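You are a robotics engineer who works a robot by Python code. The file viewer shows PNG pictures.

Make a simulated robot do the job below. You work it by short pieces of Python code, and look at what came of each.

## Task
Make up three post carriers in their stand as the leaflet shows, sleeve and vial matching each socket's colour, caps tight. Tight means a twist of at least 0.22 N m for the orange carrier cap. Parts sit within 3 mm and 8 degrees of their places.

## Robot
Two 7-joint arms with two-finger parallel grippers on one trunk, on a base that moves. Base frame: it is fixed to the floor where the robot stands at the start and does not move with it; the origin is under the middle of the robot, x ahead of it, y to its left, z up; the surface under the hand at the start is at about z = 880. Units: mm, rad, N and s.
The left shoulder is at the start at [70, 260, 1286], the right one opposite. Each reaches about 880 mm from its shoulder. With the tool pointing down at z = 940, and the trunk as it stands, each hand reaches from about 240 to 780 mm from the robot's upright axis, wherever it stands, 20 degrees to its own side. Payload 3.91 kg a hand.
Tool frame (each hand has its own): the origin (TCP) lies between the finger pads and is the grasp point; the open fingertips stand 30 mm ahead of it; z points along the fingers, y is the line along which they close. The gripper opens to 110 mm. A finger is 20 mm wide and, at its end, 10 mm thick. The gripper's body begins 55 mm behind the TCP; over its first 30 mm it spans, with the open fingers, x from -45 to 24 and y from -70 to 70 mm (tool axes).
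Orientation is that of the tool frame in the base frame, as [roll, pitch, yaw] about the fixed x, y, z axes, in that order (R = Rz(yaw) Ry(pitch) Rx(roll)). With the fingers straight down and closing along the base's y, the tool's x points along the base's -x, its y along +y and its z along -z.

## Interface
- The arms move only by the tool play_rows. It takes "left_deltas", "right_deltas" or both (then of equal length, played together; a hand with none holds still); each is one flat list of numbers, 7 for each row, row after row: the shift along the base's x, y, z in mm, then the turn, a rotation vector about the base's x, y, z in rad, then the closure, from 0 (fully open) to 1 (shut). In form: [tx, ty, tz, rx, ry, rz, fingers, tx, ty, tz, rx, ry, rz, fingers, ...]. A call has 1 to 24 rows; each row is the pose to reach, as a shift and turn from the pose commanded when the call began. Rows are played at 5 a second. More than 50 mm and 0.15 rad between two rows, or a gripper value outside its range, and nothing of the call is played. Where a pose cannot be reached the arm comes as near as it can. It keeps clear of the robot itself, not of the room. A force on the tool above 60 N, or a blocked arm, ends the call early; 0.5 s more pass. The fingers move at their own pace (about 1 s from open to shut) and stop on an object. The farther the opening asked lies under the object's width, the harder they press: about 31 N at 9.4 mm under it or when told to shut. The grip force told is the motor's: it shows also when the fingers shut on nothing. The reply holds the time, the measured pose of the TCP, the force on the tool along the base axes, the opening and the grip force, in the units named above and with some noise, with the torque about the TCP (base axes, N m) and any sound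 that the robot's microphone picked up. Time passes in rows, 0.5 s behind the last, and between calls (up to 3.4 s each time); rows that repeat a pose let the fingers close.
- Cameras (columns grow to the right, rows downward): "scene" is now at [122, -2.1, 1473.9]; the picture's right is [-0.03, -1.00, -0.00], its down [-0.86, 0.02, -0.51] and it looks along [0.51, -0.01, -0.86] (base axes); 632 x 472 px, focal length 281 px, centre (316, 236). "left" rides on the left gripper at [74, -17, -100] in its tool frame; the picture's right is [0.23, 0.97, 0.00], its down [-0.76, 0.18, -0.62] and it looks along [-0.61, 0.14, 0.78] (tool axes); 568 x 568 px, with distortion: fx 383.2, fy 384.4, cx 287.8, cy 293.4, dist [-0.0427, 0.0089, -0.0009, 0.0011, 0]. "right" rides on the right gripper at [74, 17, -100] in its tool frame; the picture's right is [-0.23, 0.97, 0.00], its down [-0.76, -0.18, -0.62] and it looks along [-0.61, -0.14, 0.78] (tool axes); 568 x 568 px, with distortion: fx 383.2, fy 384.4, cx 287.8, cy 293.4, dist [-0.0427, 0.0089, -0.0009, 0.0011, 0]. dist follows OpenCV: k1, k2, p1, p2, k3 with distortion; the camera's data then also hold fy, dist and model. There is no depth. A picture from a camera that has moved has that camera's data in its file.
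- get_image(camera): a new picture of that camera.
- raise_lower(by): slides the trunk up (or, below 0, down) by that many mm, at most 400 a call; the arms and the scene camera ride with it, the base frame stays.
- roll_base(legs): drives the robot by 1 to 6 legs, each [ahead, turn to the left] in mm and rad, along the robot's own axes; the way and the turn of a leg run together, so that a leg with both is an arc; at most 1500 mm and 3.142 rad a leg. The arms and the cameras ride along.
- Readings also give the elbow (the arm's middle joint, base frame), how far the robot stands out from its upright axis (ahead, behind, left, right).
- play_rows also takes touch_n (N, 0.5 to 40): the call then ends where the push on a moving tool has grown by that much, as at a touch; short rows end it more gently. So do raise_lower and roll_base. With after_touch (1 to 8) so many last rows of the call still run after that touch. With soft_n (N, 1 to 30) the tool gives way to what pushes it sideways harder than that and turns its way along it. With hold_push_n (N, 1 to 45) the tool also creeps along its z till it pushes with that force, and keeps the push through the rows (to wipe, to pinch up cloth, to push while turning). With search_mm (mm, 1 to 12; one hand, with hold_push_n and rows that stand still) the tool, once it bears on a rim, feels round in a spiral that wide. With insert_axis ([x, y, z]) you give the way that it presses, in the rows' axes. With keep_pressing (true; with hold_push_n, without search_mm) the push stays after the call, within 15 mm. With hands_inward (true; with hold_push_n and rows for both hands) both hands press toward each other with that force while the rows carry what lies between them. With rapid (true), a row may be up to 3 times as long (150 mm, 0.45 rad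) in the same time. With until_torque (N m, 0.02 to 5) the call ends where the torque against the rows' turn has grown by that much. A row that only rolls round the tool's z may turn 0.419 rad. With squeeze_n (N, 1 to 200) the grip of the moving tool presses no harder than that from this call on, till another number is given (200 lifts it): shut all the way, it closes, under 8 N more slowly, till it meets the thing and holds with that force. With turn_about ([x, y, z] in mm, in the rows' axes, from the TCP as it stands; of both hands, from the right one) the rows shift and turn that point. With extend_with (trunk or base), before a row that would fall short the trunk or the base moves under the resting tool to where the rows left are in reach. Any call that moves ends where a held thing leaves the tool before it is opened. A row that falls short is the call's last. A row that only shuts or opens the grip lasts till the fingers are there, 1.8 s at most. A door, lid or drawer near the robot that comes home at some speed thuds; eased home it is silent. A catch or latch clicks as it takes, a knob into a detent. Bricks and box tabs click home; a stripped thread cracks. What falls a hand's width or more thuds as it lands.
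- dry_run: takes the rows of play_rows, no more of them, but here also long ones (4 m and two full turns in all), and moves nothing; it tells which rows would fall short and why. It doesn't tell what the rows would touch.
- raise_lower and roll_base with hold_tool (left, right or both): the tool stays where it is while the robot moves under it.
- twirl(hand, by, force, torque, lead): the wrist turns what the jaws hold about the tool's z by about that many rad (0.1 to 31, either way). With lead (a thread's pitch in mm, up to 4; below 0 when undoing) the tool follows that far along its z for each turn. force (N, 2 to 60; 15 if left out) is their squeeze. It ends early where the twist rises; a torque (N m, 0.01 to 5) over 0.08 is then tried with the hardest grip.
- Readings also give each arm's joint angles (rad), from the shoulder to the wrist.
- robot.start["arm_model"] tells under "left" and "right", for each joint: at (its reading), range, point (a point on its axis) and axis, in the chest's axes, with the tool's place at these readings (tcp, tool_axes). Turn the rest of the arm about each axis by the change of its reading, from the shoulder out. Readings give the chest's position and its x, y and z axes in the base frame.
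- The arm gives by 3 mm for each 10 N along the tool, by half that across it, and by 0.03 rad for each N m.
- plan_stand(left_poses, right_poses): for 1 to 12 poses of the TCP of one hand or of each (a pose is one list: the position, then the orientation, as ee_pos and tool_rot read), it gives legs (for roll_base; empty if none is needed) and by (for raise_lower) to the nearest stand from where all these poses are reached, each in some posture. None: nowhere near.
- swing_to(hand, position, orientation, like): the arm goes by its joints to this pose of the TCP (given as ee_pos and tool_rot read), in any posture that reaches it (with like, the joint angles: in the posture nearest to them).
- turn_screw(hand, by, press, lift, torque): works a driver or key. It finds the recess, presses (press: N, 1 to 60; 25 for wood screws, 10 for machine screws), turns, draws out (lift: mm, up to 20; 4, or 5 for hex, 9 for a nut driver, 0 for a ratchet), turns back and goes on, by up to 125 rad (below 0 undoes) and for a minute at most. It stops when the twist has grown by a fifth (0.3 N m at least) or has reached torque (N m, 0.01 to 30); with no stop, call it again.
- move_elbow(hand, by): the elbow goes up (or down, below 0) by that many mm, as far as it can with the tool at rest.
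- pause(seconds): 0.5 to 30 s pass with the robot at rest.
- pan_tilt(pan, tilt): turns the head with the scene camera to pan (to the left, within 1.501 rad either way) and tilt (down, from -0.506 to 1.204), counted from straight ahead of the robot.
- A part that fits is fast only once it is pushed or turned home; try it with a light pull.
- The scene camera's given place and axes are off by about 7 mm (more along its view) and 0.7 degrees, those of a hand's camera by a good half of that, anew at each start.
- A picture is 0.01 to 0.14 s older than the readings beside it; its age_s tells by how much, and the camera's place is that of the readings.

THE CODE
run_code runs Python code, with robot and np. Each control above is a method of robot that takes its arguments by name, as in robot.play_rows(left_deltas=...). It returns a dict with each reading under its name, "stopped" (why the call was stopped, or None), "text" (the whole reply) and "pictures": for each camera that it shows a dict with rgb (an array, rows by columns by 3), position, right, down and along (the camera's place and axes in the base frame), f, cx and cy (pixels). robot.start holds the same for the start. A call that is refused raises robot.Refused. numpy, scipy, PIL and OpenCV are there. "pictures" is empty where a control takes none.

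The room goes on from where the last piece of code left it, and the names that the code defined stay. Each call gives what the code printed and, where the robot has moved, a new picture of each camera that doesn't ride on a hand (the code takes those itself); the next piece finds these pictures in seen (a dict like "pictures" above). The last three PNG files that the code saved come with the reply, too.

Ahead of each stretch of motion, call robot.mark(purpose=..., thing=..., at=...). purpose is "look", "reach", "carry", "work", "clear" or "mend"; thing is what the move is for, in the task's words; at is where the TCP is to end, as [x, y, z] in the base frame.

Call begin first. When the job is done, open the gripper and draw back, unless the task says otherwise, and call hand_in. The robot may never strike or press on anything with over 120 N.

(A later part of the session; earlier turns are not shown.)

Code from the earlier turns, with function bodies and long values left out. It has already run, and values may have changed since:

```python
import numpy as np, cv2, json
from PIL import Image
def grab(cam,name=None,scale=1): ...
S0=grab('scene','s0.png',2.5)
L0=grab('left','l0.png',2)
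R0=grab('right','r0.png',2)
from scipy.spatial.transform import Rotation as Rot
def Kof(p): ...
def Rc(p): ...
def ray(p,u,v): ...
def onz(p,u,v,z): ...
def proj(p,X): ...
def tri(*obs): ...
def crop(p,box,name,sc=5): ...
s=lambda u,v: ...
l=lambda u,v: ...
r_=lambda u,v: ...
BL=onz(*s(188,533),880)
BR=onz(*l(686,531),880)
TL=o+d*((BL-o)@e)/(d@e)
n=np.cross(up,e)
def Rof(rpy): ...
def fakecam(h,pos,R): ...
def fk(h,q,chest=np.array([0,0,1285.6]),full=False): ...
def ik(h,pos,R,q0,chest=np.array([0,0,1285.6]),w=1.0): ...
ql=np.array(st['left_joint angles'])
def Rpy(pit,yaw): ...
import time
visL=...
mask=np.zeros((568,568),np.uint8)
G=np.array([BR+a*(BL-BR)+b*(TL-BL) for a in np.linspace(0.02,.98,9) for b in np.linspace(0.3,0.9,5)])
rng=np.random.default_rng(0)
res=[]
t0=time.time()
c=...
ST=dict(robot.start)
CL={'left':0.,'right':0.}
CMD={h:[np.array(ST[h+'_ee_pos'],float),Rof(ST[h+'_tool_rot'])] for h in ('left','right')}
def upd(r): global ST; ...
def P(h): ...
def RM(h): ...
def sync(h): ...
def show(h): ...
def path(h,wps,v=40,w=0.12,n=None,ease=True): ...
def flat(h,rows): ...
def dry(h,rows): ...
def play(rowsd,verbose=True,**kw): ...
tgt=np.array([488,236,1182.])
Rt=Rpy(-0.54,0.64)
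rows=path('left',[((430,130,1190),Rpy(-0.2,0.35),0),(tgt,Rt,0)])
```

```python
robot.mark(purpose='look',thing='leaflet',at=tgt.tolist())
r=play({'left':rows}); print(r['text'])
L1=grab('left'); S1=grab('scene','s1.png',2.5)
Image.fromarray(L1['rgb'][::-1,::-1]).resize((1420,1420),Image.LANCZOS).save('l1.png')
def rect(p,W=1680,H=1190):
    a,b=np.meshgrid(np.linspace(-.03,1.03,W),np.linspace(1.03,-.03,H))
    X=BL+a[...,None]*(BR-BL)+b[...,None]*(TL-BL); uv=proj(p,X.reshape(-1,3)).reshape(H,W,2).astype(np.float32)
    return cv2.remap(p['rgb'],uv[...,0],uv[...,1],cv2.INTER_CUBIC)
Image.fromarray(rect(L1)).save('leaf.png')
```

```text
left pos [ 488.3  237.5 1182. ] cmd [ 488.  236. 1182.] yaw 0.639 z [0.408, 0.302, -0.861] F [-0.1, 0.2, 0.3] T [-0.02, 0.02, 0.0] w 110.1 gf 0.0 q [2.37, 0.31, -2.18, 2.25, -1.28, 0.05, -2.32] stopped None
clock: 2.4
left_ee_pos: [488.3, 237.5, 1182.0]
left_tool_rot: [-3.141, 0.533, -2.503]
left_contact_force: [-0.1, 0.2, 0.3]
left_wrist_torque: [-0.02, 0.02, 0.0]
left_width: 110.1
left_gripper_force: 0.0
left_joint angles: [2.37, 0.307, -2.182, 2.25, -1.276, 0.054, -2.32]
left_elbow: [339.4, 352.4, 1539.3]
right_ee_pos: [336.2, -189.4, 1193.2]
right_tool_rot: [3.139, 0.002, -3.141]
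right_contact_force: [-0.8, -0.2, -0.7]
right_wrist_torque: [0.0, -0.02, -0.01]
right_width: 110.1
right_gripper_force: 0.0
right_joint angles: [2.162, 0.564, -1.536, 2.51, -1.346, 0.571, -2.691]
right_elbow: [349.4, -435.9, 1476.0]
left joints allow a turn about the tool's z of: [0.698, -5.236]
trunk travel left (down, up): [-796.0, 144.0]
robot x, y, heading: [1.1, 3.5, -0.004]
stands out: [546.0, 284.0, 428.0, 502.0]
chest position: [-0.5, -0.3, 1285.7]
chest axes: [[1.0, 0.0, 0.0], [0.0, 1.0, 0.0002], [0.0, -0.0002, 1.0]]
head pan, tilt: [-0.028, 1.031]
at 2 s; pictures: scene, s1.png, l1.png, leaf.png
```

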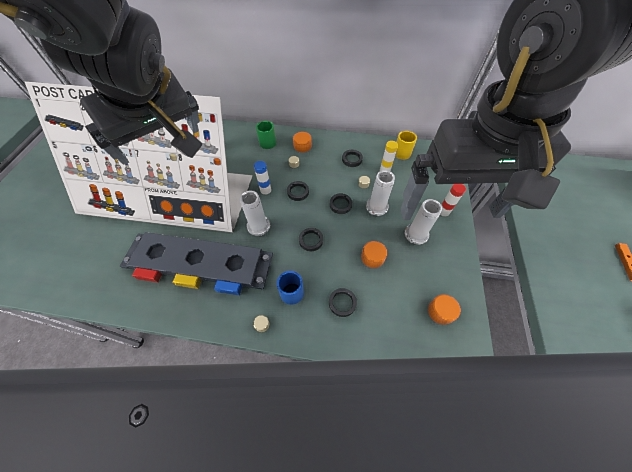

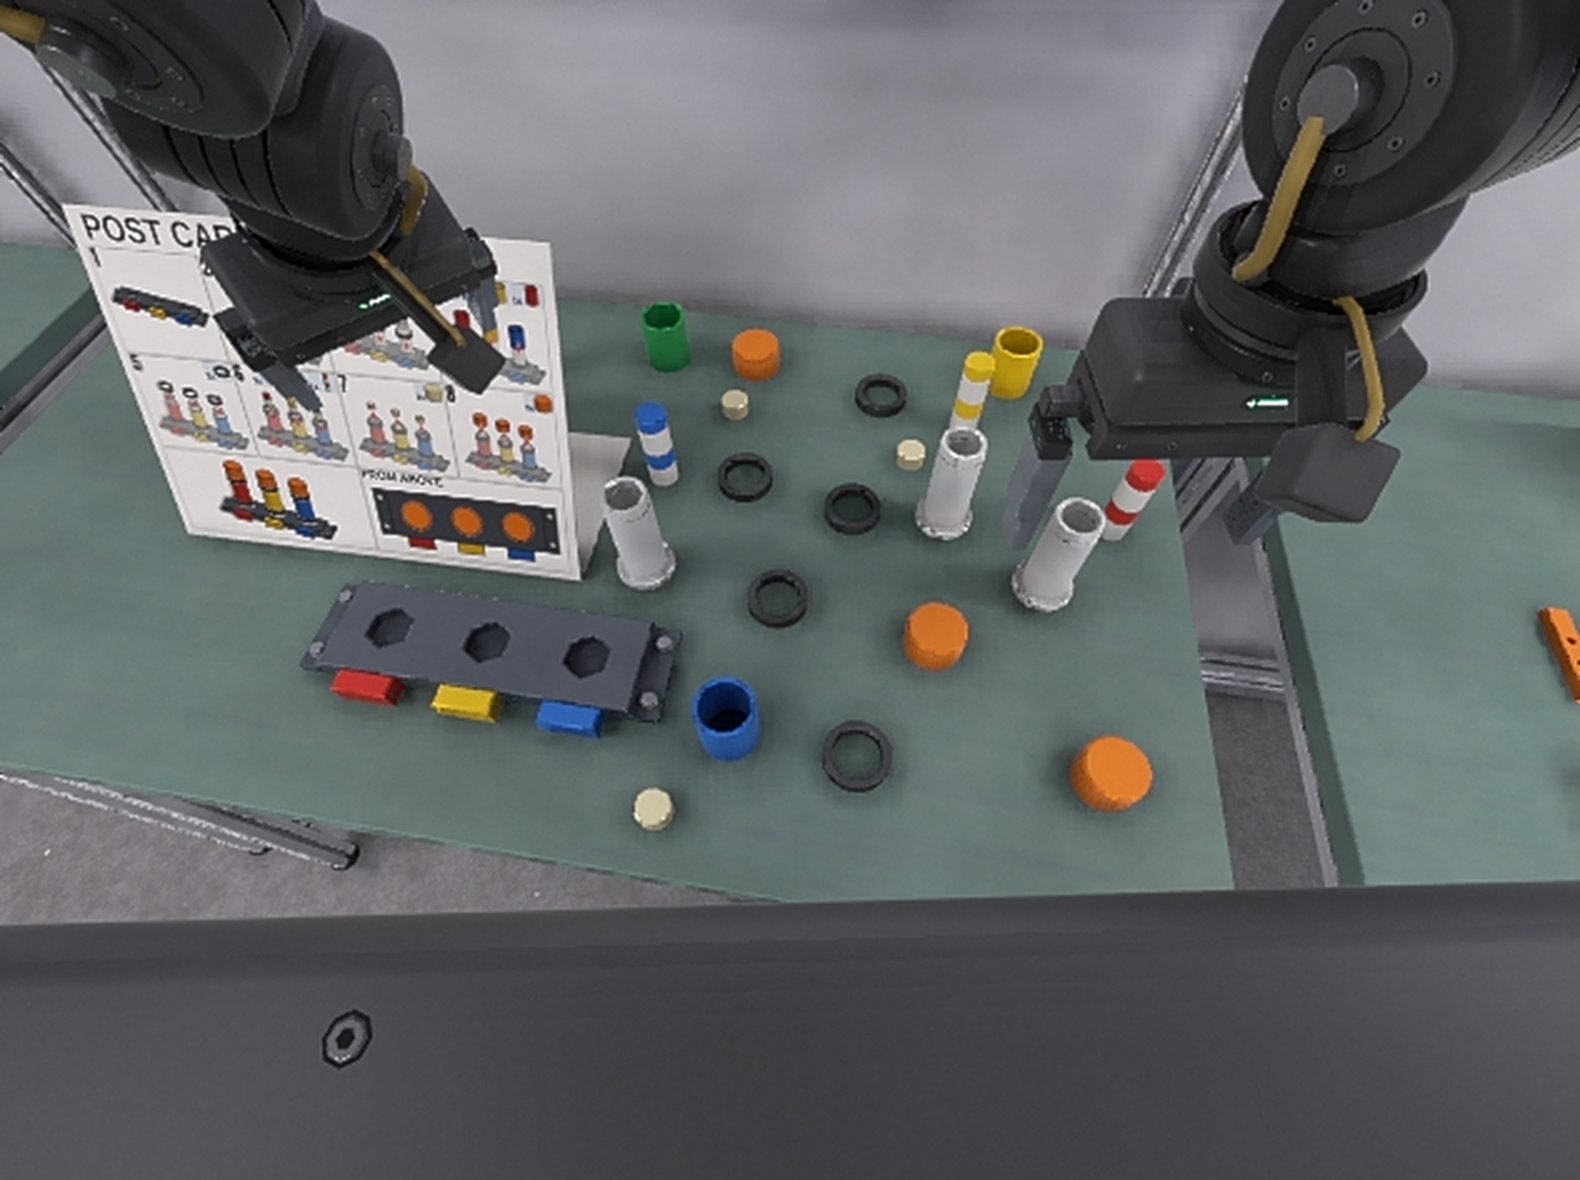

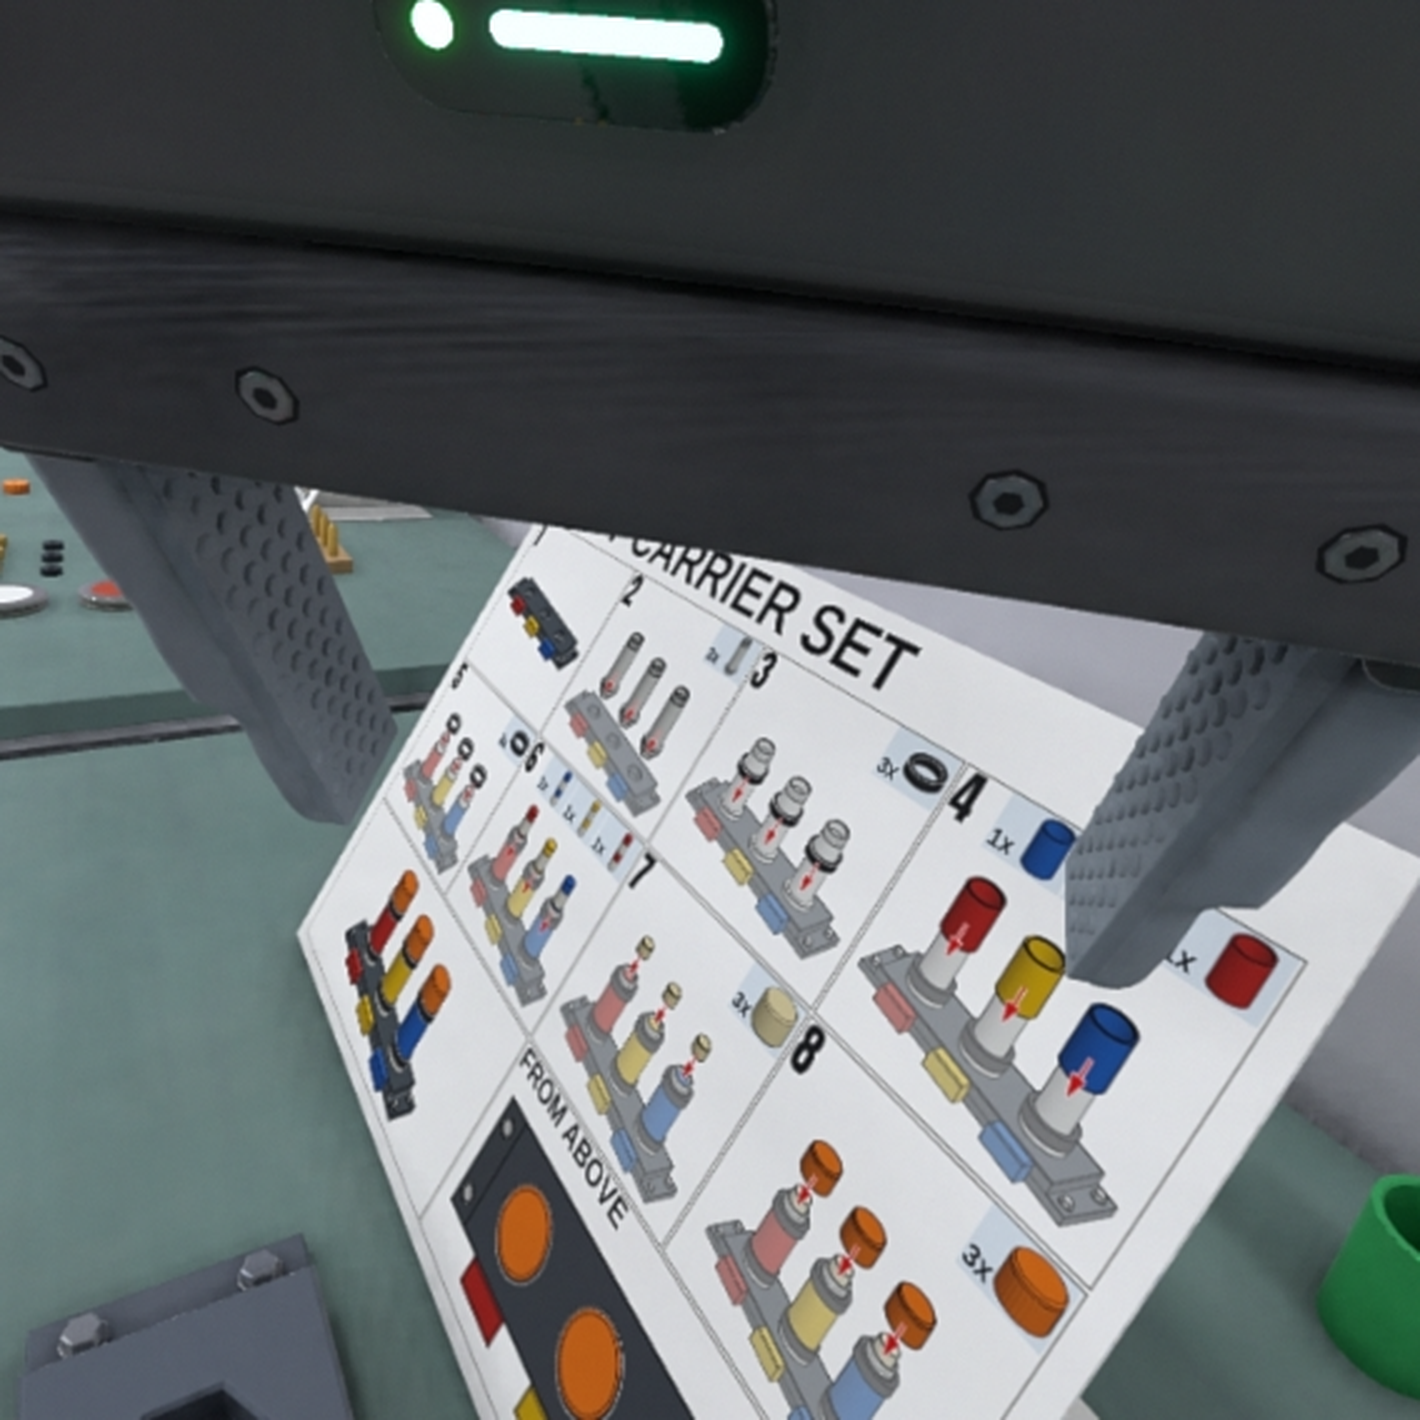

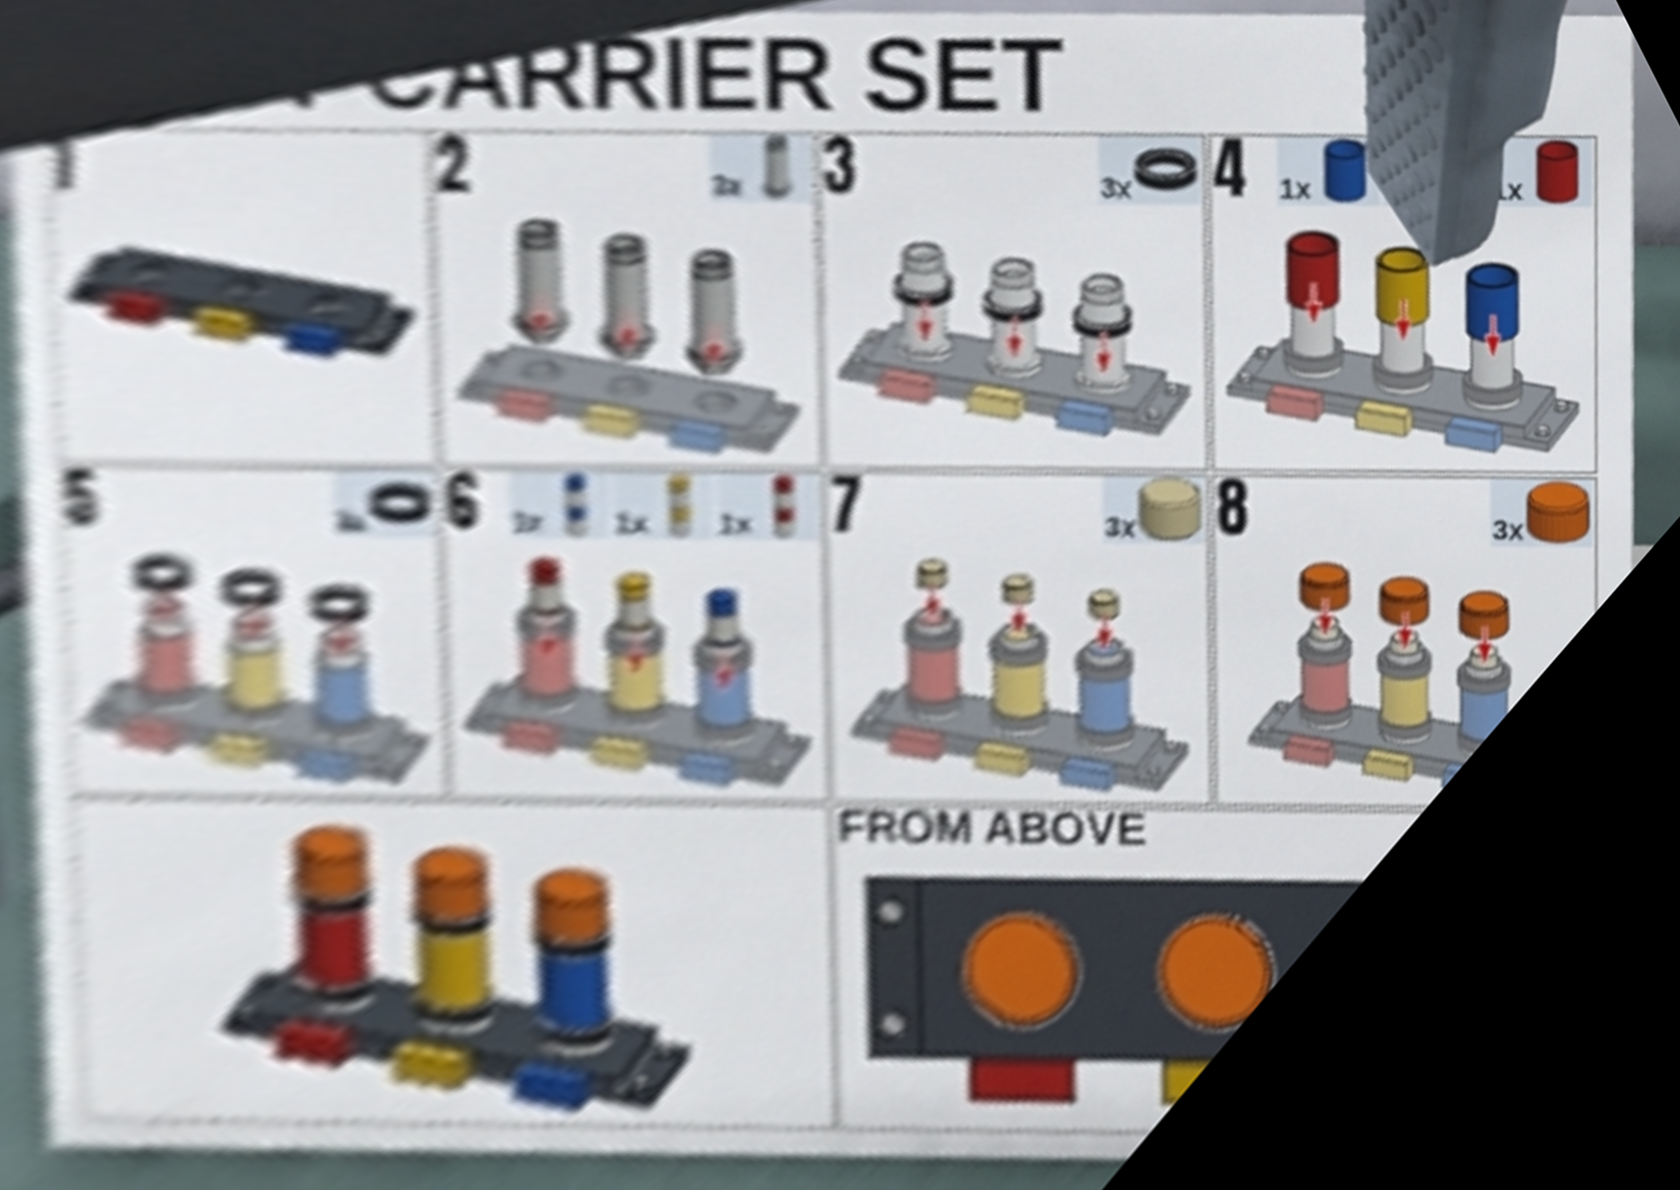

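```python
def grabn(cam,n=6,verbose=False):
    ps=[];poses=[]
    for i in range(n):
        r=robot.get_image(camera=cam); ps.append(r['pictures'][cam])
    p=dict(ps[0]); p['rgb']=np.clip(np.mean([q['rgb'].astype(float) for q in ps],0)+.5,0,255).astype(np.uint8)
    for k in ('position','right','down','along'): p[k]=np.mean([q[k] for q in ps],0)
    if verbose: print(r.keys(),r['text'],np.std([q['position'] for q in ps],0).round(2).tolist(),np.std([q['along'] for q in ps],0).round(4).tolist(),np.std([q['rgb'].astype(float) for q in ps],0).mean())
    p['cam']=cam
    return p
S1=grabn('scene',8,True); R1=grabn('right',8,True); L1=grabn('left',8,True)
def mosaic(items,name,H=600):
    ims=[]
    for p,box in items:
        im=Image.fromarray(p['rgb'] if isinstance(p,dict) else p).crop(box); sc=H/im.height; ims.append(np.array(im.resize((int(im.width*sc),H),Image.LANCZOS)))
    Image.fromarray(np.hstack(ims)).save(name)
mosaic([(R1,(215,190,305,305)),(R1,(305,240,395,350)),(L0,(250,235,340,345))],'a.png',700)
mosaic([(S1,(232,180,282,245)),(S1,(358,160,408,225)),(S1,(398,190,448,255))],'b.png',700)
crop(L0,(270,120,550,310),'c.png',6)
```

```text
dict_keys(['stopped', 'text', 'taken', 'pictures']) taken [0.0, 0.0, 0.0] [0.0, 0.0, 0.0] 0.7064716018757451
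dict_keys(['stopped', 'text', 'taken', 'pictures']) taken [0.0, 0.0, 0.0] [0.0, 0.0, 0.0] 4.056161162605447
dict_keys(['stopped', 'text', 'taken', 'pictures']) taken [0.0, 0.0, 0.0] [0.0, 0.0, 0.0] 4.050809177578956
at 2 s; pictures: a.png, b.png, c.png
```

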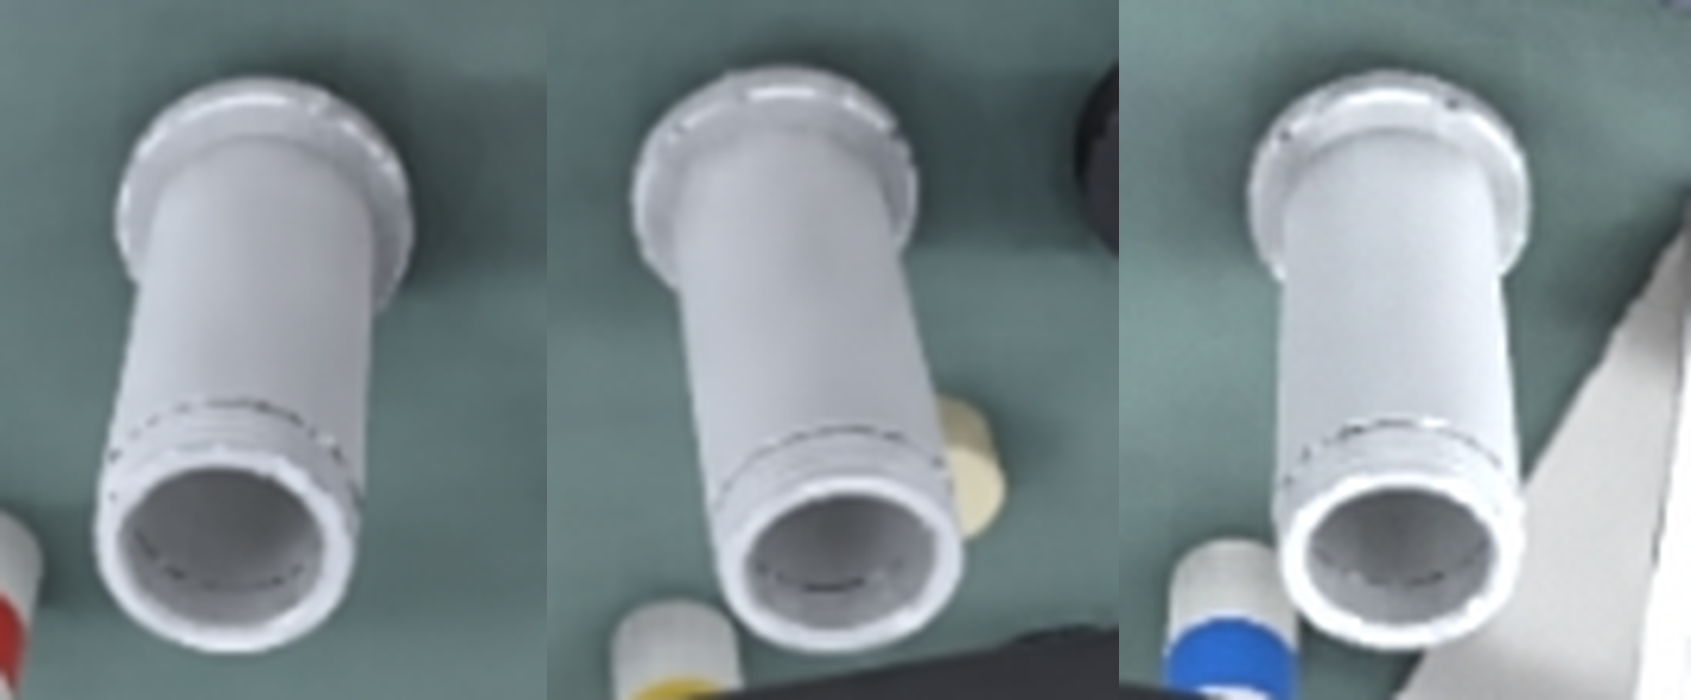

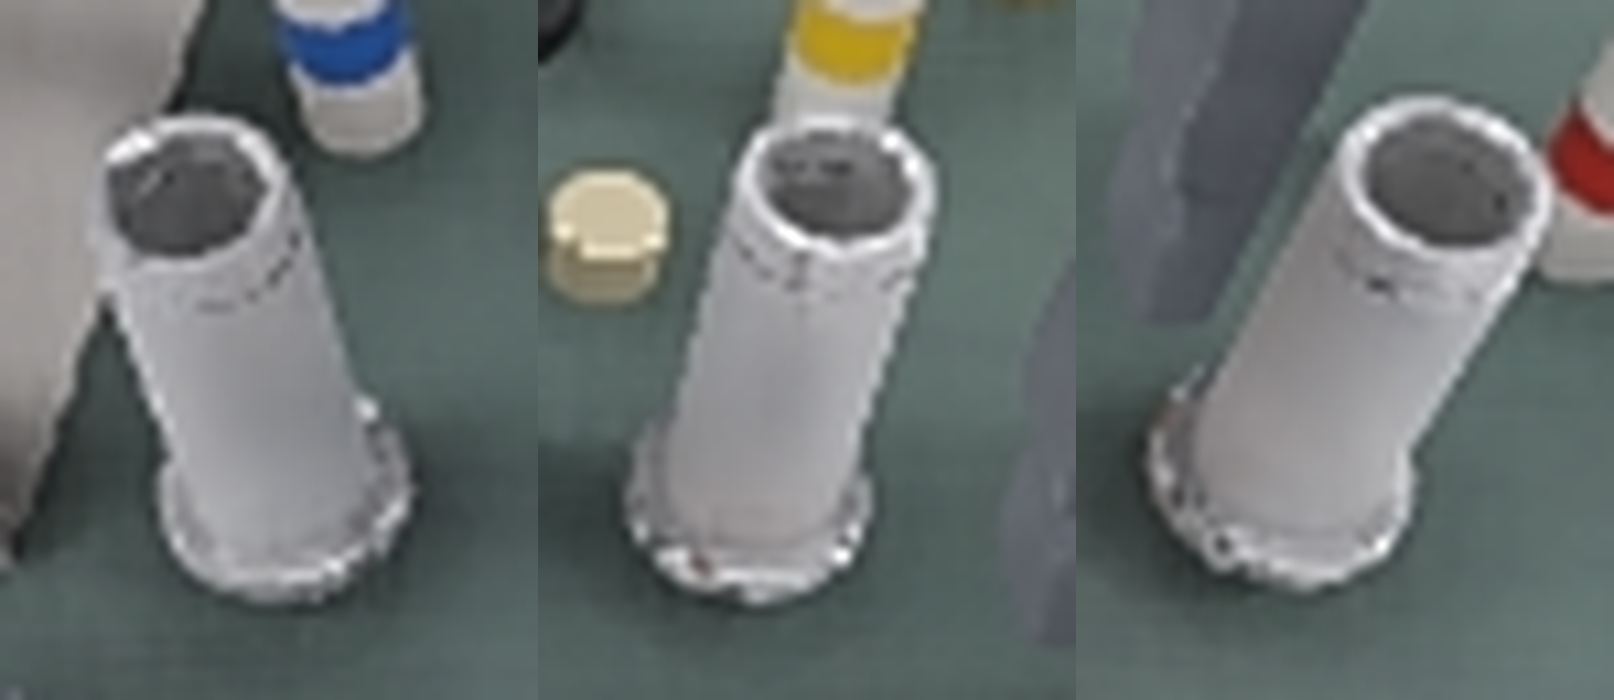

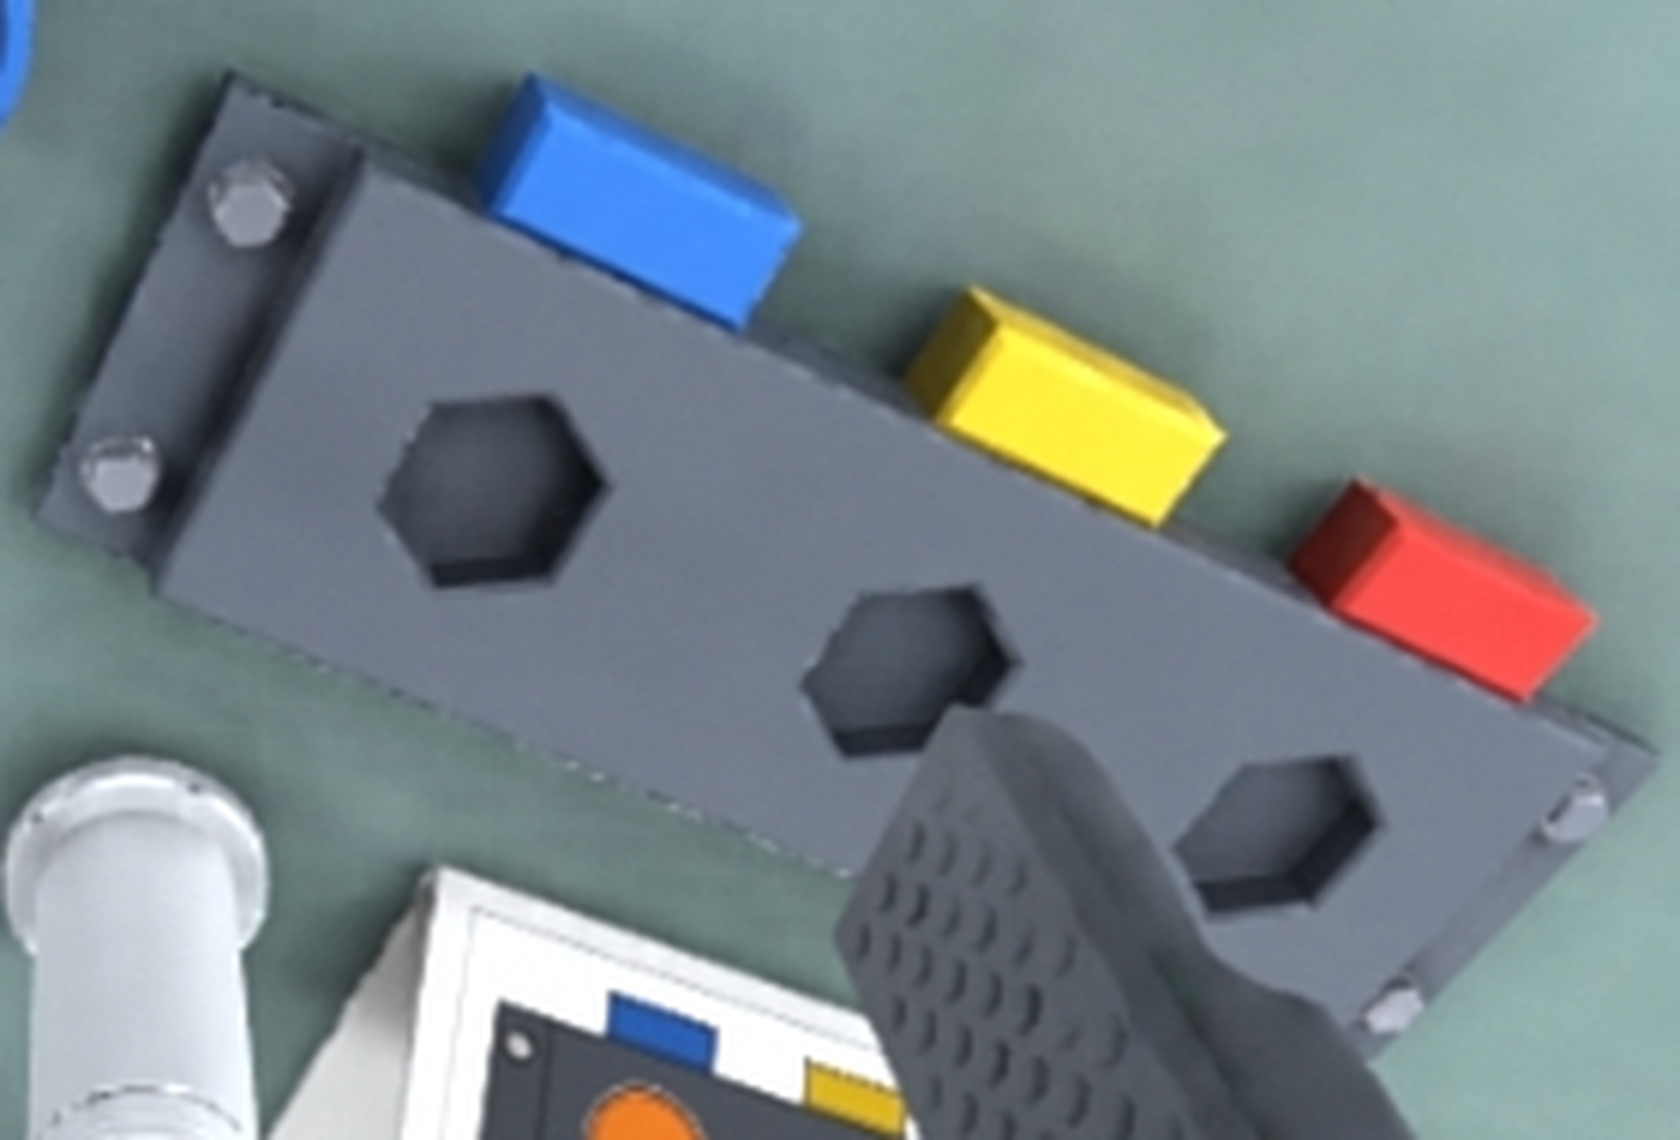

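```python
np.set_printoptions(precision=2,suppress=True,linewidth=170)
print(R0['position'],R1['position'],R0['along']*100,R1['along']*100, R0['right']*100,R1['right']*100)
print(S0['position'],S1['position'],S0['along']*100,S1['along']*100)
print(L1['position'], RM('left').T@(L1['position']-P('left')), RM('right').T@(R1['position']-P('right')))
print('edge',onz(*s(0,770),880),onz(*s(790,900),880),onz(*l(740,0),880),onz(*l(1136,237),880),'right edge',onz(*s(1233,885),880),onz(*s(1165,480),880),'far',onz(*s(560,298),880),onz(*s(1085,350),880))
for nm,uv,z in [('R4',(745,473),889),('vb',(651,414),965),('T3',(626,495),990)]: print(nm,onz(*s(*uv),z))
print('R6',onz(*r_(448,720),889))
print('T3',tri(s(626,495),l(587,645)))
c=lambda u,v:(L0,270+u/6-.5,120+v/6-.5)
for hx in ([(430,403),(553,393),(611,485),(552,584),(432,589),(378,502)],[(862,595),(977,584),(1022,662),(843,758),(801,686)],[(1243,762),(1351,755),(1384,825),(1314,908),(1206,917),(1175,848)]):
    print(np.array([onz(*c(*u),905)[:2] for u in hx]).round(1).tolist())
print('floor of blue socket', [onz(*c(437,565),z) for z in (905,900,895,890)])
```

```text
[ 261.7 -173.6 1294.3] [ 261.7 -173.9 1294.2] [ 60.83 -13.83 -78.15] [ 60.83 -13.82 -78.16] [22.65 97.4   0.39] [22.66 97.4   0.41]
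[ 122.    -2.1 1473.9] [ 121.8   -2.3 1474.1] [ 51.25  -1.38 -85.86] [ 51.27  -1.37 -85.85]
[ 405.2  154.1 1231.2] [  75.29  -17.49 -101.53] [  74.29   15.81 -101.11]
edge [317.12 668.72 880.  ] [196.4   -3.08 880.  ] [220.1  129.78 880.  ] [264.35 366.65 880.  ] right edge [ 197.84 -351.97  880.  ] [ 606.19 -421.27  880.  ] far [931.96 279.02 880.  ] [ 814.1  -384.29  880.  ]
R4 [620.76  34.26 889.  ]
vb [634.32 123.27 965.  ]
T3 [512.58 131.65 990.  ]
R6 [ 683.16 -373.86  889.  ]
T3 (array([508.55, 129.66, 993.97]), [1.0, 1.0])
[[382.8, 153.1], [375.9, 174.1], [390.2, 190.6], [411.9, 186.8], [418.1, 164.9], [403.4, 149.6]]
[[400.3, 245.4], [393.0, 265.9], [406.4, 282.1], [434.8, 257.0], [421.4, 242.0]]
[[416.9, 336.6], [410.2, 357.3], [423.7, 373.3], [445.8, 370.4], [453.2, 348.9], [438.9, 333.6]]
floor of blue socket [array([413.1, 164.3, 905. ]), array([415.39, 165.63, 900.  ]), array([417.67, 166.95, 895.  ]), array([419.96, 168.28, 890.  ])]
at 2 s; pictures: none, as the robot has not moved
```

```python
def rpy(R): return Rot.from_matrix(R).as_euler('xyz').tolist()
def pose(x,y,z,yaw,pit=0): return [x,y,z]+rpy(Rpy(pit,yaw))
qr=np.array(ST['right_joint angles']); ql=np.array(ST['left_joint angles'])
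def best_ik(h,pos,R,chest=np.array([0,0,1285.6])):
    q0=qr if h=='right' else ql; best=None
    for qs in (q0,np.array([1.2,0.5,-1.0,1.5,-0.8,0.5,-2.0]),np.array([1.5,0.3,-1.5,0.8,0,1,0])):
        q,ep,er=ik(h,np.array(pos,float),R,qs,chest,w=0.3)
        if best is None or ep+300*er<best[1]+300*best[2]-0.5: best=(q,ep,er)
    return best
for h,nm,p,yaw in [('right','T1',(473,-257,970),0),('right','T2',(566,-171,970),0),('right','sb',(398,173,1020),0),('right','sb',(398,173,1020),0.8),('right','sy',(415,265,1020),0.8),('right','sy',(415,265,1120),0.8),('right','sr',(433,356,1020),0.8),('right','sr',(433,356,1120),0.8),('right','R5',(739,-122,912),0),('right','ysl',(752,-270,950),0),('right','capfar',(800,22,920),0.3),('left','capfar',(800,22,920),-0.3),('left','plugfar',(722,47,920),-0.3),('left','T1',(473,-257,970),-.8),('left','T2',(566,-171,970),-.8),('left','sr',(433,356,1000),0),('left','sr',(433,356,1120),0),('left','sb',(398,173,1000),0),('left','plug',(265,103,915),0)]:
    q,ep,er=best_ik(h,p,Rpy(0,yaw)); print(h,nm,p,yaw,q,round(ep,1),round(er,3))
print(robot.plan_stand(right_poses=[pose(433,356,1100,.8),pose(433,356,970,.8),pose(752,-270,950,0),pose(683,-374,912,0),pose(800,22,920,.3)])['text'])
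print(robot.plan_stand(right_poses=[pose(433,356,1100,.8),pose(433,356,970,.8),pose(752,-270,950,0),pose(683,-374,912,0)],left_poses=[pose(800,22,920,-.3),pose(265,103,915,0)])['text'])
print(robot.plan_stand(right_poses=[pose(433,356,1100,.8),pose(433,356,970,.8),pose(752,-270,950,0),pose(683,-374,912,0)])['text'])
```

```text
right T1 (473, -257, 970) 0 [ 1.75  0.61 -2.06  1.98 -1.16 -0.01  2.89] 0.0 0.0
right T2 (566, -171, 970) 0 [ 1.64  0.33 -1.89  1.49 -1.28  0.09  2.73] 0.0 0.0
right sb (398, 173, 1020) 0 [ 1.63 -0.38 -1.64  1.39 -1.45  0.06 -2.94] 16.3 0.049
right sb (398, 173, 1020) 0.8 [ 1.63 -0.38 -1.64  1.39 -1.45  0.06  2.54] 16.3 0.049
right sy (415, 265, 1020) 0.8 [ 1.6  -0.38 -1.61  1.3  -1.33  0.02  2.46] 68.8 0.198
right sy (415, 265, 1120) 0.8 [ 1.94 -0.38 -1.67  1.36 -1.21  0.34  2.6 ] 66.5 0.19
right sr (433, 356, 1020) 0.8 [ 1.56 -0.38 -1.61  1.25 -1.2  -0.02  2.4 ] 123.6 0.342
right sr (433, 356, 1120) 0.8 [ 1.9  -0.38 -1.67  1.31 -1.09  0.29  2.58] 122.3 0.334
right R5 (739, -122, 912) 0 [ 1.22 -0.19 -0.07  0.18 -0.   -1.38  0.2 ] 12.2 0.025
right ysl (752, -270, 950) 0 [ 1.54  0.03 -2.55  0.37 -0.94  0.83  2.26] 25.0 0.072
right capfar (800, 22, 920) 0.3 [ 1.24 -0.35 -0.12  0.18 -0.   -1.28  0.07] 82.4 0.161
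left capfar (800, 22, 920) -0.3 [ 1.24 -0.3  -0.1   0.18 -0.   -1.29  0.02] 71.6 0.141
left plugfar (722, 47, 920) -0.3 [ 1.22 -0.3  -0.11  0.18 -0.   -1.39  0.02] 12.8 0.026
left T1 (473, -257, 970) -0.8 [ 1.46 -0.38 -1.6   1.09 -1.33 -0.11  2.22] 68.3 0.198
left T2 (566, -171, 970) -0.8 [ 1.53 -0.38 -1.74  0.8  -1.32  0.07  1.97] 40.7 0.118
left sr (433, 356, 1000) 0 [ 1.87  0.91 -2.1   2.12 -1.23  0.01  2.73] 0.0 0.0
left sr (433, 356, 1120) 0 [ 2.16  0.92 -2.03  2.16 -1.4   0.3   2.76] 0.0 0.0
left sb (398, 173, 1000) 0 [ 1.93  0.35 -2.19  2.26 -0.99 -0.03 -2.92] 0.0 0.0
left plug (265, 103, 915) 0 [ 1.63 -0.07 -2.21  2.43 -1.08 -0.43 -2.34] 0.0 0.0
legs: [[0.0, 0.785], [106.1, 0.0], [0.0, -0.262]]
by: -100.0
legs: None
by: None
legs: [[0.0, 0.785], [106.1, 0.0], [0.0, -0.262]]
by: 0.0
at 2 s; pictures: scene
```

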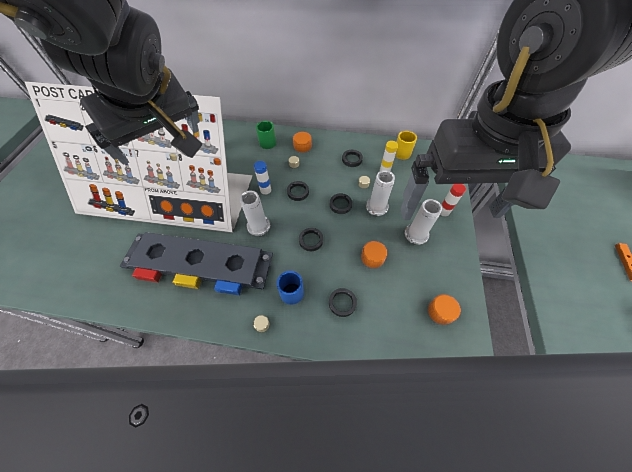

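```python
def Rz(a): return Rot.from_rotvec([0,0,a]).as_matrix()
TG={'T1':(473,-257,965),'T2':(566,-171,965),'T3':(508,130,965),'R1':(306,-65,912),'R2':(462,0,912),'R4':(621,34,912),'R5':(739,-122,912),'R6':(683,-374,912),'slb':(327,44,950),'sly':(752,-270,950),'slr':(745,-385,950),'vb':(634,123,975),'vr':(556,-353,975),'p1':(265,103,912),'p2':(722,47,912),'c2':(284,-271,915),'c3':(800,22,915),'sbL':(398,173,935),'sbH':(398,173,1120),'srL':(433,356,935),'srH':(433,356,1120)}
seed=np.array([1.7,0.4,-1.9,1.7,-1.2,0.05,0.0])
for th,dz,b in [(0.45,0,(0,0)),(0.55,0,(0,0)),(0.55,100,(0,0)),(0.65,0,(0,0)),(0.65,100,(0,0)),(0.55,140,(0,0))]:
    out=[]
    for nm,p in TG.items():
        pr=Rz(-th)@(np.array(p,float)-[b[0],b[1],dz])
        q,ep,er=ik('right',pr,Rpy(0,-np.pi),seed,w=0.3)
        if ep+300*er>1: out.append((nm,round(ep+300*er)))
    print(th,dz,out)
```

```text
0.45 0 [('R1', 30), ('c2', 82), ('c3', 32), ('srL', 33), ('srH', 28)]
0.55 0 [('R1', 53), ('c2', 82), ('c3', 5)]
0.55 100 [('c3', 32), ('srL', 13)]
0.65 0 [('R1', 75), ('slb', 11), ('c2', 78)]
0.65 100 [('c3', 6)]
0.55 140 [('c3', 48), ('srL', 26)]
at 2 s; pictures: none, as the robot has not moved
```

```python
for th,dz in [(0.68,60),(0.68,80),(0.7,90),(0.72,100)]:
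    out=[]
    for nm,p in TG.items():
        pr=Rz(-th)@(np.array(p,float)-[0,0,dz])
        q,ep,er=ik('right',pr,Rpy(0,-np.pi),seed,w=0.3)
        if ep+300*er>1: out.append((nm,round(ep+300*er)))
    print(th,dz,out)
th,dz=0.7,90
def rel(p): return Rz(-th)@(np.array(p,float)-[0,0,dz])
def dryrel(seq,h='right'):
    d=[];p0,R0_=CMD[h]
    prev=np.zeros(3)
    for p,yaw in seq:
        d+=[*(rel(p)-p0),0,0,yaw,0]
    return robot.dry_run(**{h+'_deltas':[float(x) for x in d]})['text']
for nm,p in TG.items():
    hi=np.array(p,float); hi[2]=1090
    print(nm,dryrel([((480,100,1150),-1.2),((480,100,1100),-2.4),(hi,-2.4),(p,-2.4),(hi,-2.4),((433,356,1110),-2.4),((433,356,940),-2.4)])[:260])
```

```text
0.68 60 [('R1', 19), ('c2', 14)]
0.68 80 []
0.7 90 []
0.72 100 []
T1 right hand would fall short: row 3, 4, 5, 6, 7 (row 3: joint 3, 4 at its end (1 is at the shoulder); short by 190.0 mm and 0.0 rad; another posture of the arm reaches the last pose; with extend_with the robot looks for a place from which the rows are in reach)
T2 every row is in reach
T3 every row is in reach
R1 right hand would fall short: row 3, 4, 5, 6 (row 3: joint 4 at its end (1 is at the shoulder); short by 152.0 mm and 0.0 rad; another posture of the arm reaches the last pose; with extend_with the robot looks for a place from which the rows are in reach)
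R2 every row is in reach
R4 every row is in reach
R5 every row is in reach
R6 right hand would fall short: row 3, 4, 6, 7 (row 3: joint 3, 5 at its end (1 is at the shoulder); short by 177.0 mm and 0.0 rad; another posture of the arm reaches the last pose; with extend_with the robot looks for a place from which the rows are in reach)
slb right hand would fall short: row 3, 4, 5 (row 3: joint 4 at its end (1 is at the shoulder); short by 58.0 mm and 0.0 rad; another posture of the arm reaches the last pose; with extend_with the robot looks for a place from which the rows are in reach)
sly every row is in reach
slr every row is in reach
vb every row is in reach
vr right hand would fall short: row 3, 4, 5, 6 (row 3: joint 3, 5 at its end (1 is at the shoulder); short by 172.0 mm and 0.0 rad; another posture of the arm reaches the last pose; with extend_with the robot looks for a place from which the rows are in reach)
p1 right hand would fall short: row 3, 5 (row 3: the arm would meet the robot's body; short by 17.0 mm and 0.0 rad; another posture of the arm reaches the last pose; with extend_with the robot looks for a place from which the rows are in reach)
p2 every row is in reach
c2 right hand would fall short: row 3, 4, 5, 6 (row 3: joint 3, 4 at its end (1 is at the shoulder); short by 323.0 mm and 0.0 rad; another posture of the arm reaches the last pose; with extend_with the robot looks for a place from which the rows are in reach)
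c3 every row is in reach
sbL every row is in reach
sbH every row is in reach
srL every row is in reach
srH every row is in reach
at 2 s; pictures: scene
```

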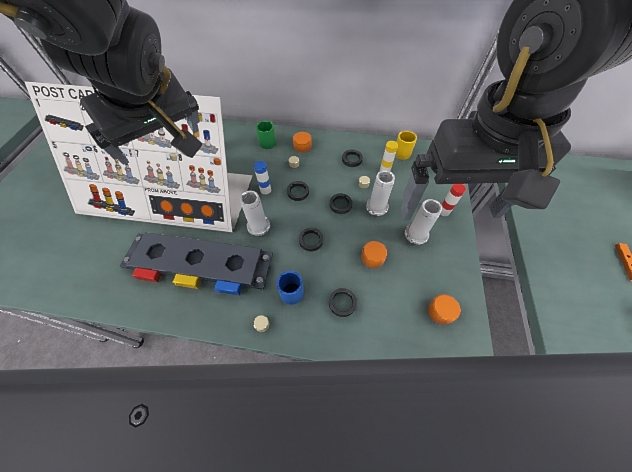

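```python
th,dz=0.66,120; bxy=np.array([0.,0.])
def rel(p): return Rz(-th)@(np.array(p,float)-[bxy[0],bxy[1],dz])
for nm in ('T1','R1','R6','vr','c2','slb','p1','srL','srH','c3'):
    for up_ in (0,70):
        p=np.array(TG[nm],float)+[0,0,up_]
        q,ep,er=ik('right',rel(p),Rpy(0,-np.pi),seed,w=0.3); print(nm,rel(p),q,round(ep,1),fk('right',q,full=True)[2][3])
import re
t0=time.time()
def test(names,verbose=False):
    out=[]
    for nm in names:
        p=TG[nm]; hi=np.array(p,float); hi[2]=max(p[2]+50,990)
        mid=np.array([520,-20,1060.])
        t=dryrel([((500,80,1150),-1.2),((500,80,1080),-2.4),(mid,-2.4),(hi,-2.4),(p,-2.4),(hi,-2.4),(mid,-2.4),((433,356,1110),-2.4),((433,356,940),-2.4)])
        if 'every' not in t:
            m=re.search(r'row ([\d, ]+) \(row \d+: (.*?)(\(1 is.*?\))?; short by ([\d.]+)',t); out.append((nm,m.group(1),m.group(2),m.group(4)) if m else (nm,t))
    return out
print(test(['T1','R1','R6','vr','c2','slb','p1','c3','slr']),time.time()-t0)
```

```text
T1 [ 216.1  -493.03  845.  ] [ 1.37  1.55 -2.23  2.19 -0.82 -0.46 -1.11] 0.0 [  99.09 -637.79 1260.39]
T1 [ 216.1  -493.03  915.  ] [ 1.52  1.68 -2.05  2.36 -1.17 -0.36 -0.97] 0.0 [  56.91 -639.31 1272.22]
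R1 [ 201.89 -238.96  792.  ] [ 1.09  0.5  -2.25  2.34 -1.16 -0.93  0.23] 0.0 [ 364.86 -419.81 1108.02]
R1 [ 201.89 -238.96  862.  ] [ 1.39  0.29 -2.55  2.49 -0.92 -0.86  0.41] 19.4 [ 427.31 -350.47 1195.33]
R6 [ 310.26 -714.22  792.  ] [ 1.39  1.3  -2.45  1.2  -0.54  0.27 -1.49] 0.0 [ 183.55 -619.47 1240.27]
R6 [ 310.26 -714.22  862.  ] [ 1.55  1.46 -2.23  1.32 -0.9   0.15 -1.66] 0.0 [ 134.18 -633.72 1265.48]
vr [ 222.81 -619.76  855.  ] [ 1.39  1.7  -2.11  1.84 -0.87 -0.15 -1.49] 0.0 [  46.16 -638.85 1273.96]
vr [ 222.81 -619.76  925.  ] [ 1.49  1.81 -1.89  1.95 -1.19 -0.13 -1.46] 0.0 [   7.58 -634.61 1281.24]
c2 [  58.2  -388.21  795.  ] [ 0.51  1.34 -2.28  2.36  0.34 -0.97 -1.7 ] 0.0 [ 106.05 -622.6  1178.81]
c2 [  58.2  -388.21  865.  ] [-1.13  1.49 -0.46  2.49  0.03 -0.94 -1.67] 19.3 [  41.87 -636.19 1241.94]
slb [ 285.3  -165.73  830.  ] [ 1.29  0.3  -2.14  2.25 -1.21 -0.61  0.34] 0.0 [ 420.13 -348.11 1168.8 ]
slb [ 285.3  -165.73  900.  ] [ 1.48  0.26 -2.1   2.45 -1.27 -0.48  0.57] 0.0 [ 439.48 -329.83 1234.52]
p1 [272.5  -81.11 792.  ] [ 1.2   0.06 -2.13  2.04 -1.21 -0.59  0.41] 0.0 [ 416.92 -254.98 1131.99]
p1 [272.5  -81.11 862.  ] [ 1.37  0.01 -2.08  2.24 -1.28 -0.48  0.65] 0.0 [ 437.27 -235.57 1193.46]
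srL [560.34  15.76 815.  ] [ 1.38 -0.27 -2.25  0.83 -0.97  0.26 -0.33] 0.0 [ 418.47 -137.46 1198.89]
srL [560.34  15.76 885.  ] [ 1.52 -0.19 -2.11  1.02 -1.08  0.22 -0.29] 0.0 [ 434.55 -161.07 1249.75]
srH [ 560.34   15.76 1000.  ] [ 1.72 -0.14 -1.97  1.19 -1.23  0.3  -0.23] 0.0 [ 438.38 -180.47 1329.86]
srH [ 560.34   15.76 1070.  ] [ 1.85 -0.13 -1.92  1.21 -1.3   0.39 -0.23] 0.0 [ 430.28 -183.76 1377.2 ]
c3 [ 645.48 -473.11  795.  ] [ 1.23  0.32 -2.55  0.26 -0.68  0.81 -1.05] 6.1 [ 404.15 -364.17 1138.99]
c3 [ 645.48 -473.11  865.  ] [ 1.48  0.43 -2.55  0.64 -0.75  0.68 -1.01] 0.0 [ 416.59 -403.58 1228.31]
[('R1', '4, 6, 7', 'joint 3, 4 at its end ', '81.0'), ('c2', '4, 5, 6, 7', 'joint 3, 4 at its end ', '216.0'), ('c3', '5', 'joint 3 at its end ', '21.0')] 3.7419450283050537
at 2 s; pictures: scene
```

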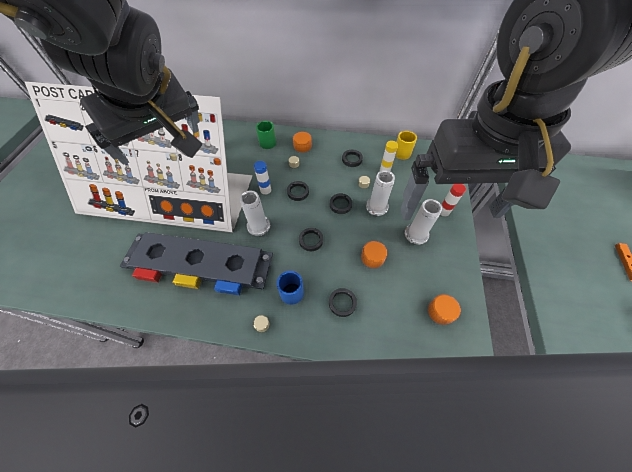

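```python
def short(t):
    m=re.search(r'row ([\d, ]+) \(row \d+: (.*?)(\(1 is.*?\))?; short by ([\d.]+)',t); return (m.group(1),m.group(2),m.group(4)) if m else t
pre=[((500,80,1200),-1.2),((500,80,1100),-2.4)]
for th,dz in [(0.6,135),(0.66,135)]:
    print(th,dz)
    print('R1',short(dryrel(pre+[((420,-10,1020),-2.4),((340,-50,960),-2.4),((306,-65,945),-2.4),((306,-65,912),-2.4),((306,-65,945),-2.4),((420,0,1020),-2.4),((433,356,1110),-2.4),((433,356,930),-2.4)])))
    print('c2',short(dryrel(pre+[((520,-100,1060),-2.4),((420,-300,1000),-2.8),((330,-290,965),-3.2),((284,-271,955),-3.2),((284,-271,915),-3.2),((284,-271,950),-3.2),((420,-280,990),-2.8),((520,-100,1060),-2.4),((433,356,1110),-2.4),((433,356,1000),-2.4)])))
    print(test(['T1','R6','vr','slb','p1','c3','slr']))
```

```text
0.6 135
R1 every row is in reach
c2 every row is in reach
[('c3', '4, 5, 6', 'joint 3 at its end ', '4.0')]
0.66 135
R1 every row is in reach
c2 every row is in reach
[('c3', '5', 'joint 3 at its end ', '39.0')]
at 2 s; pictures: scene
```

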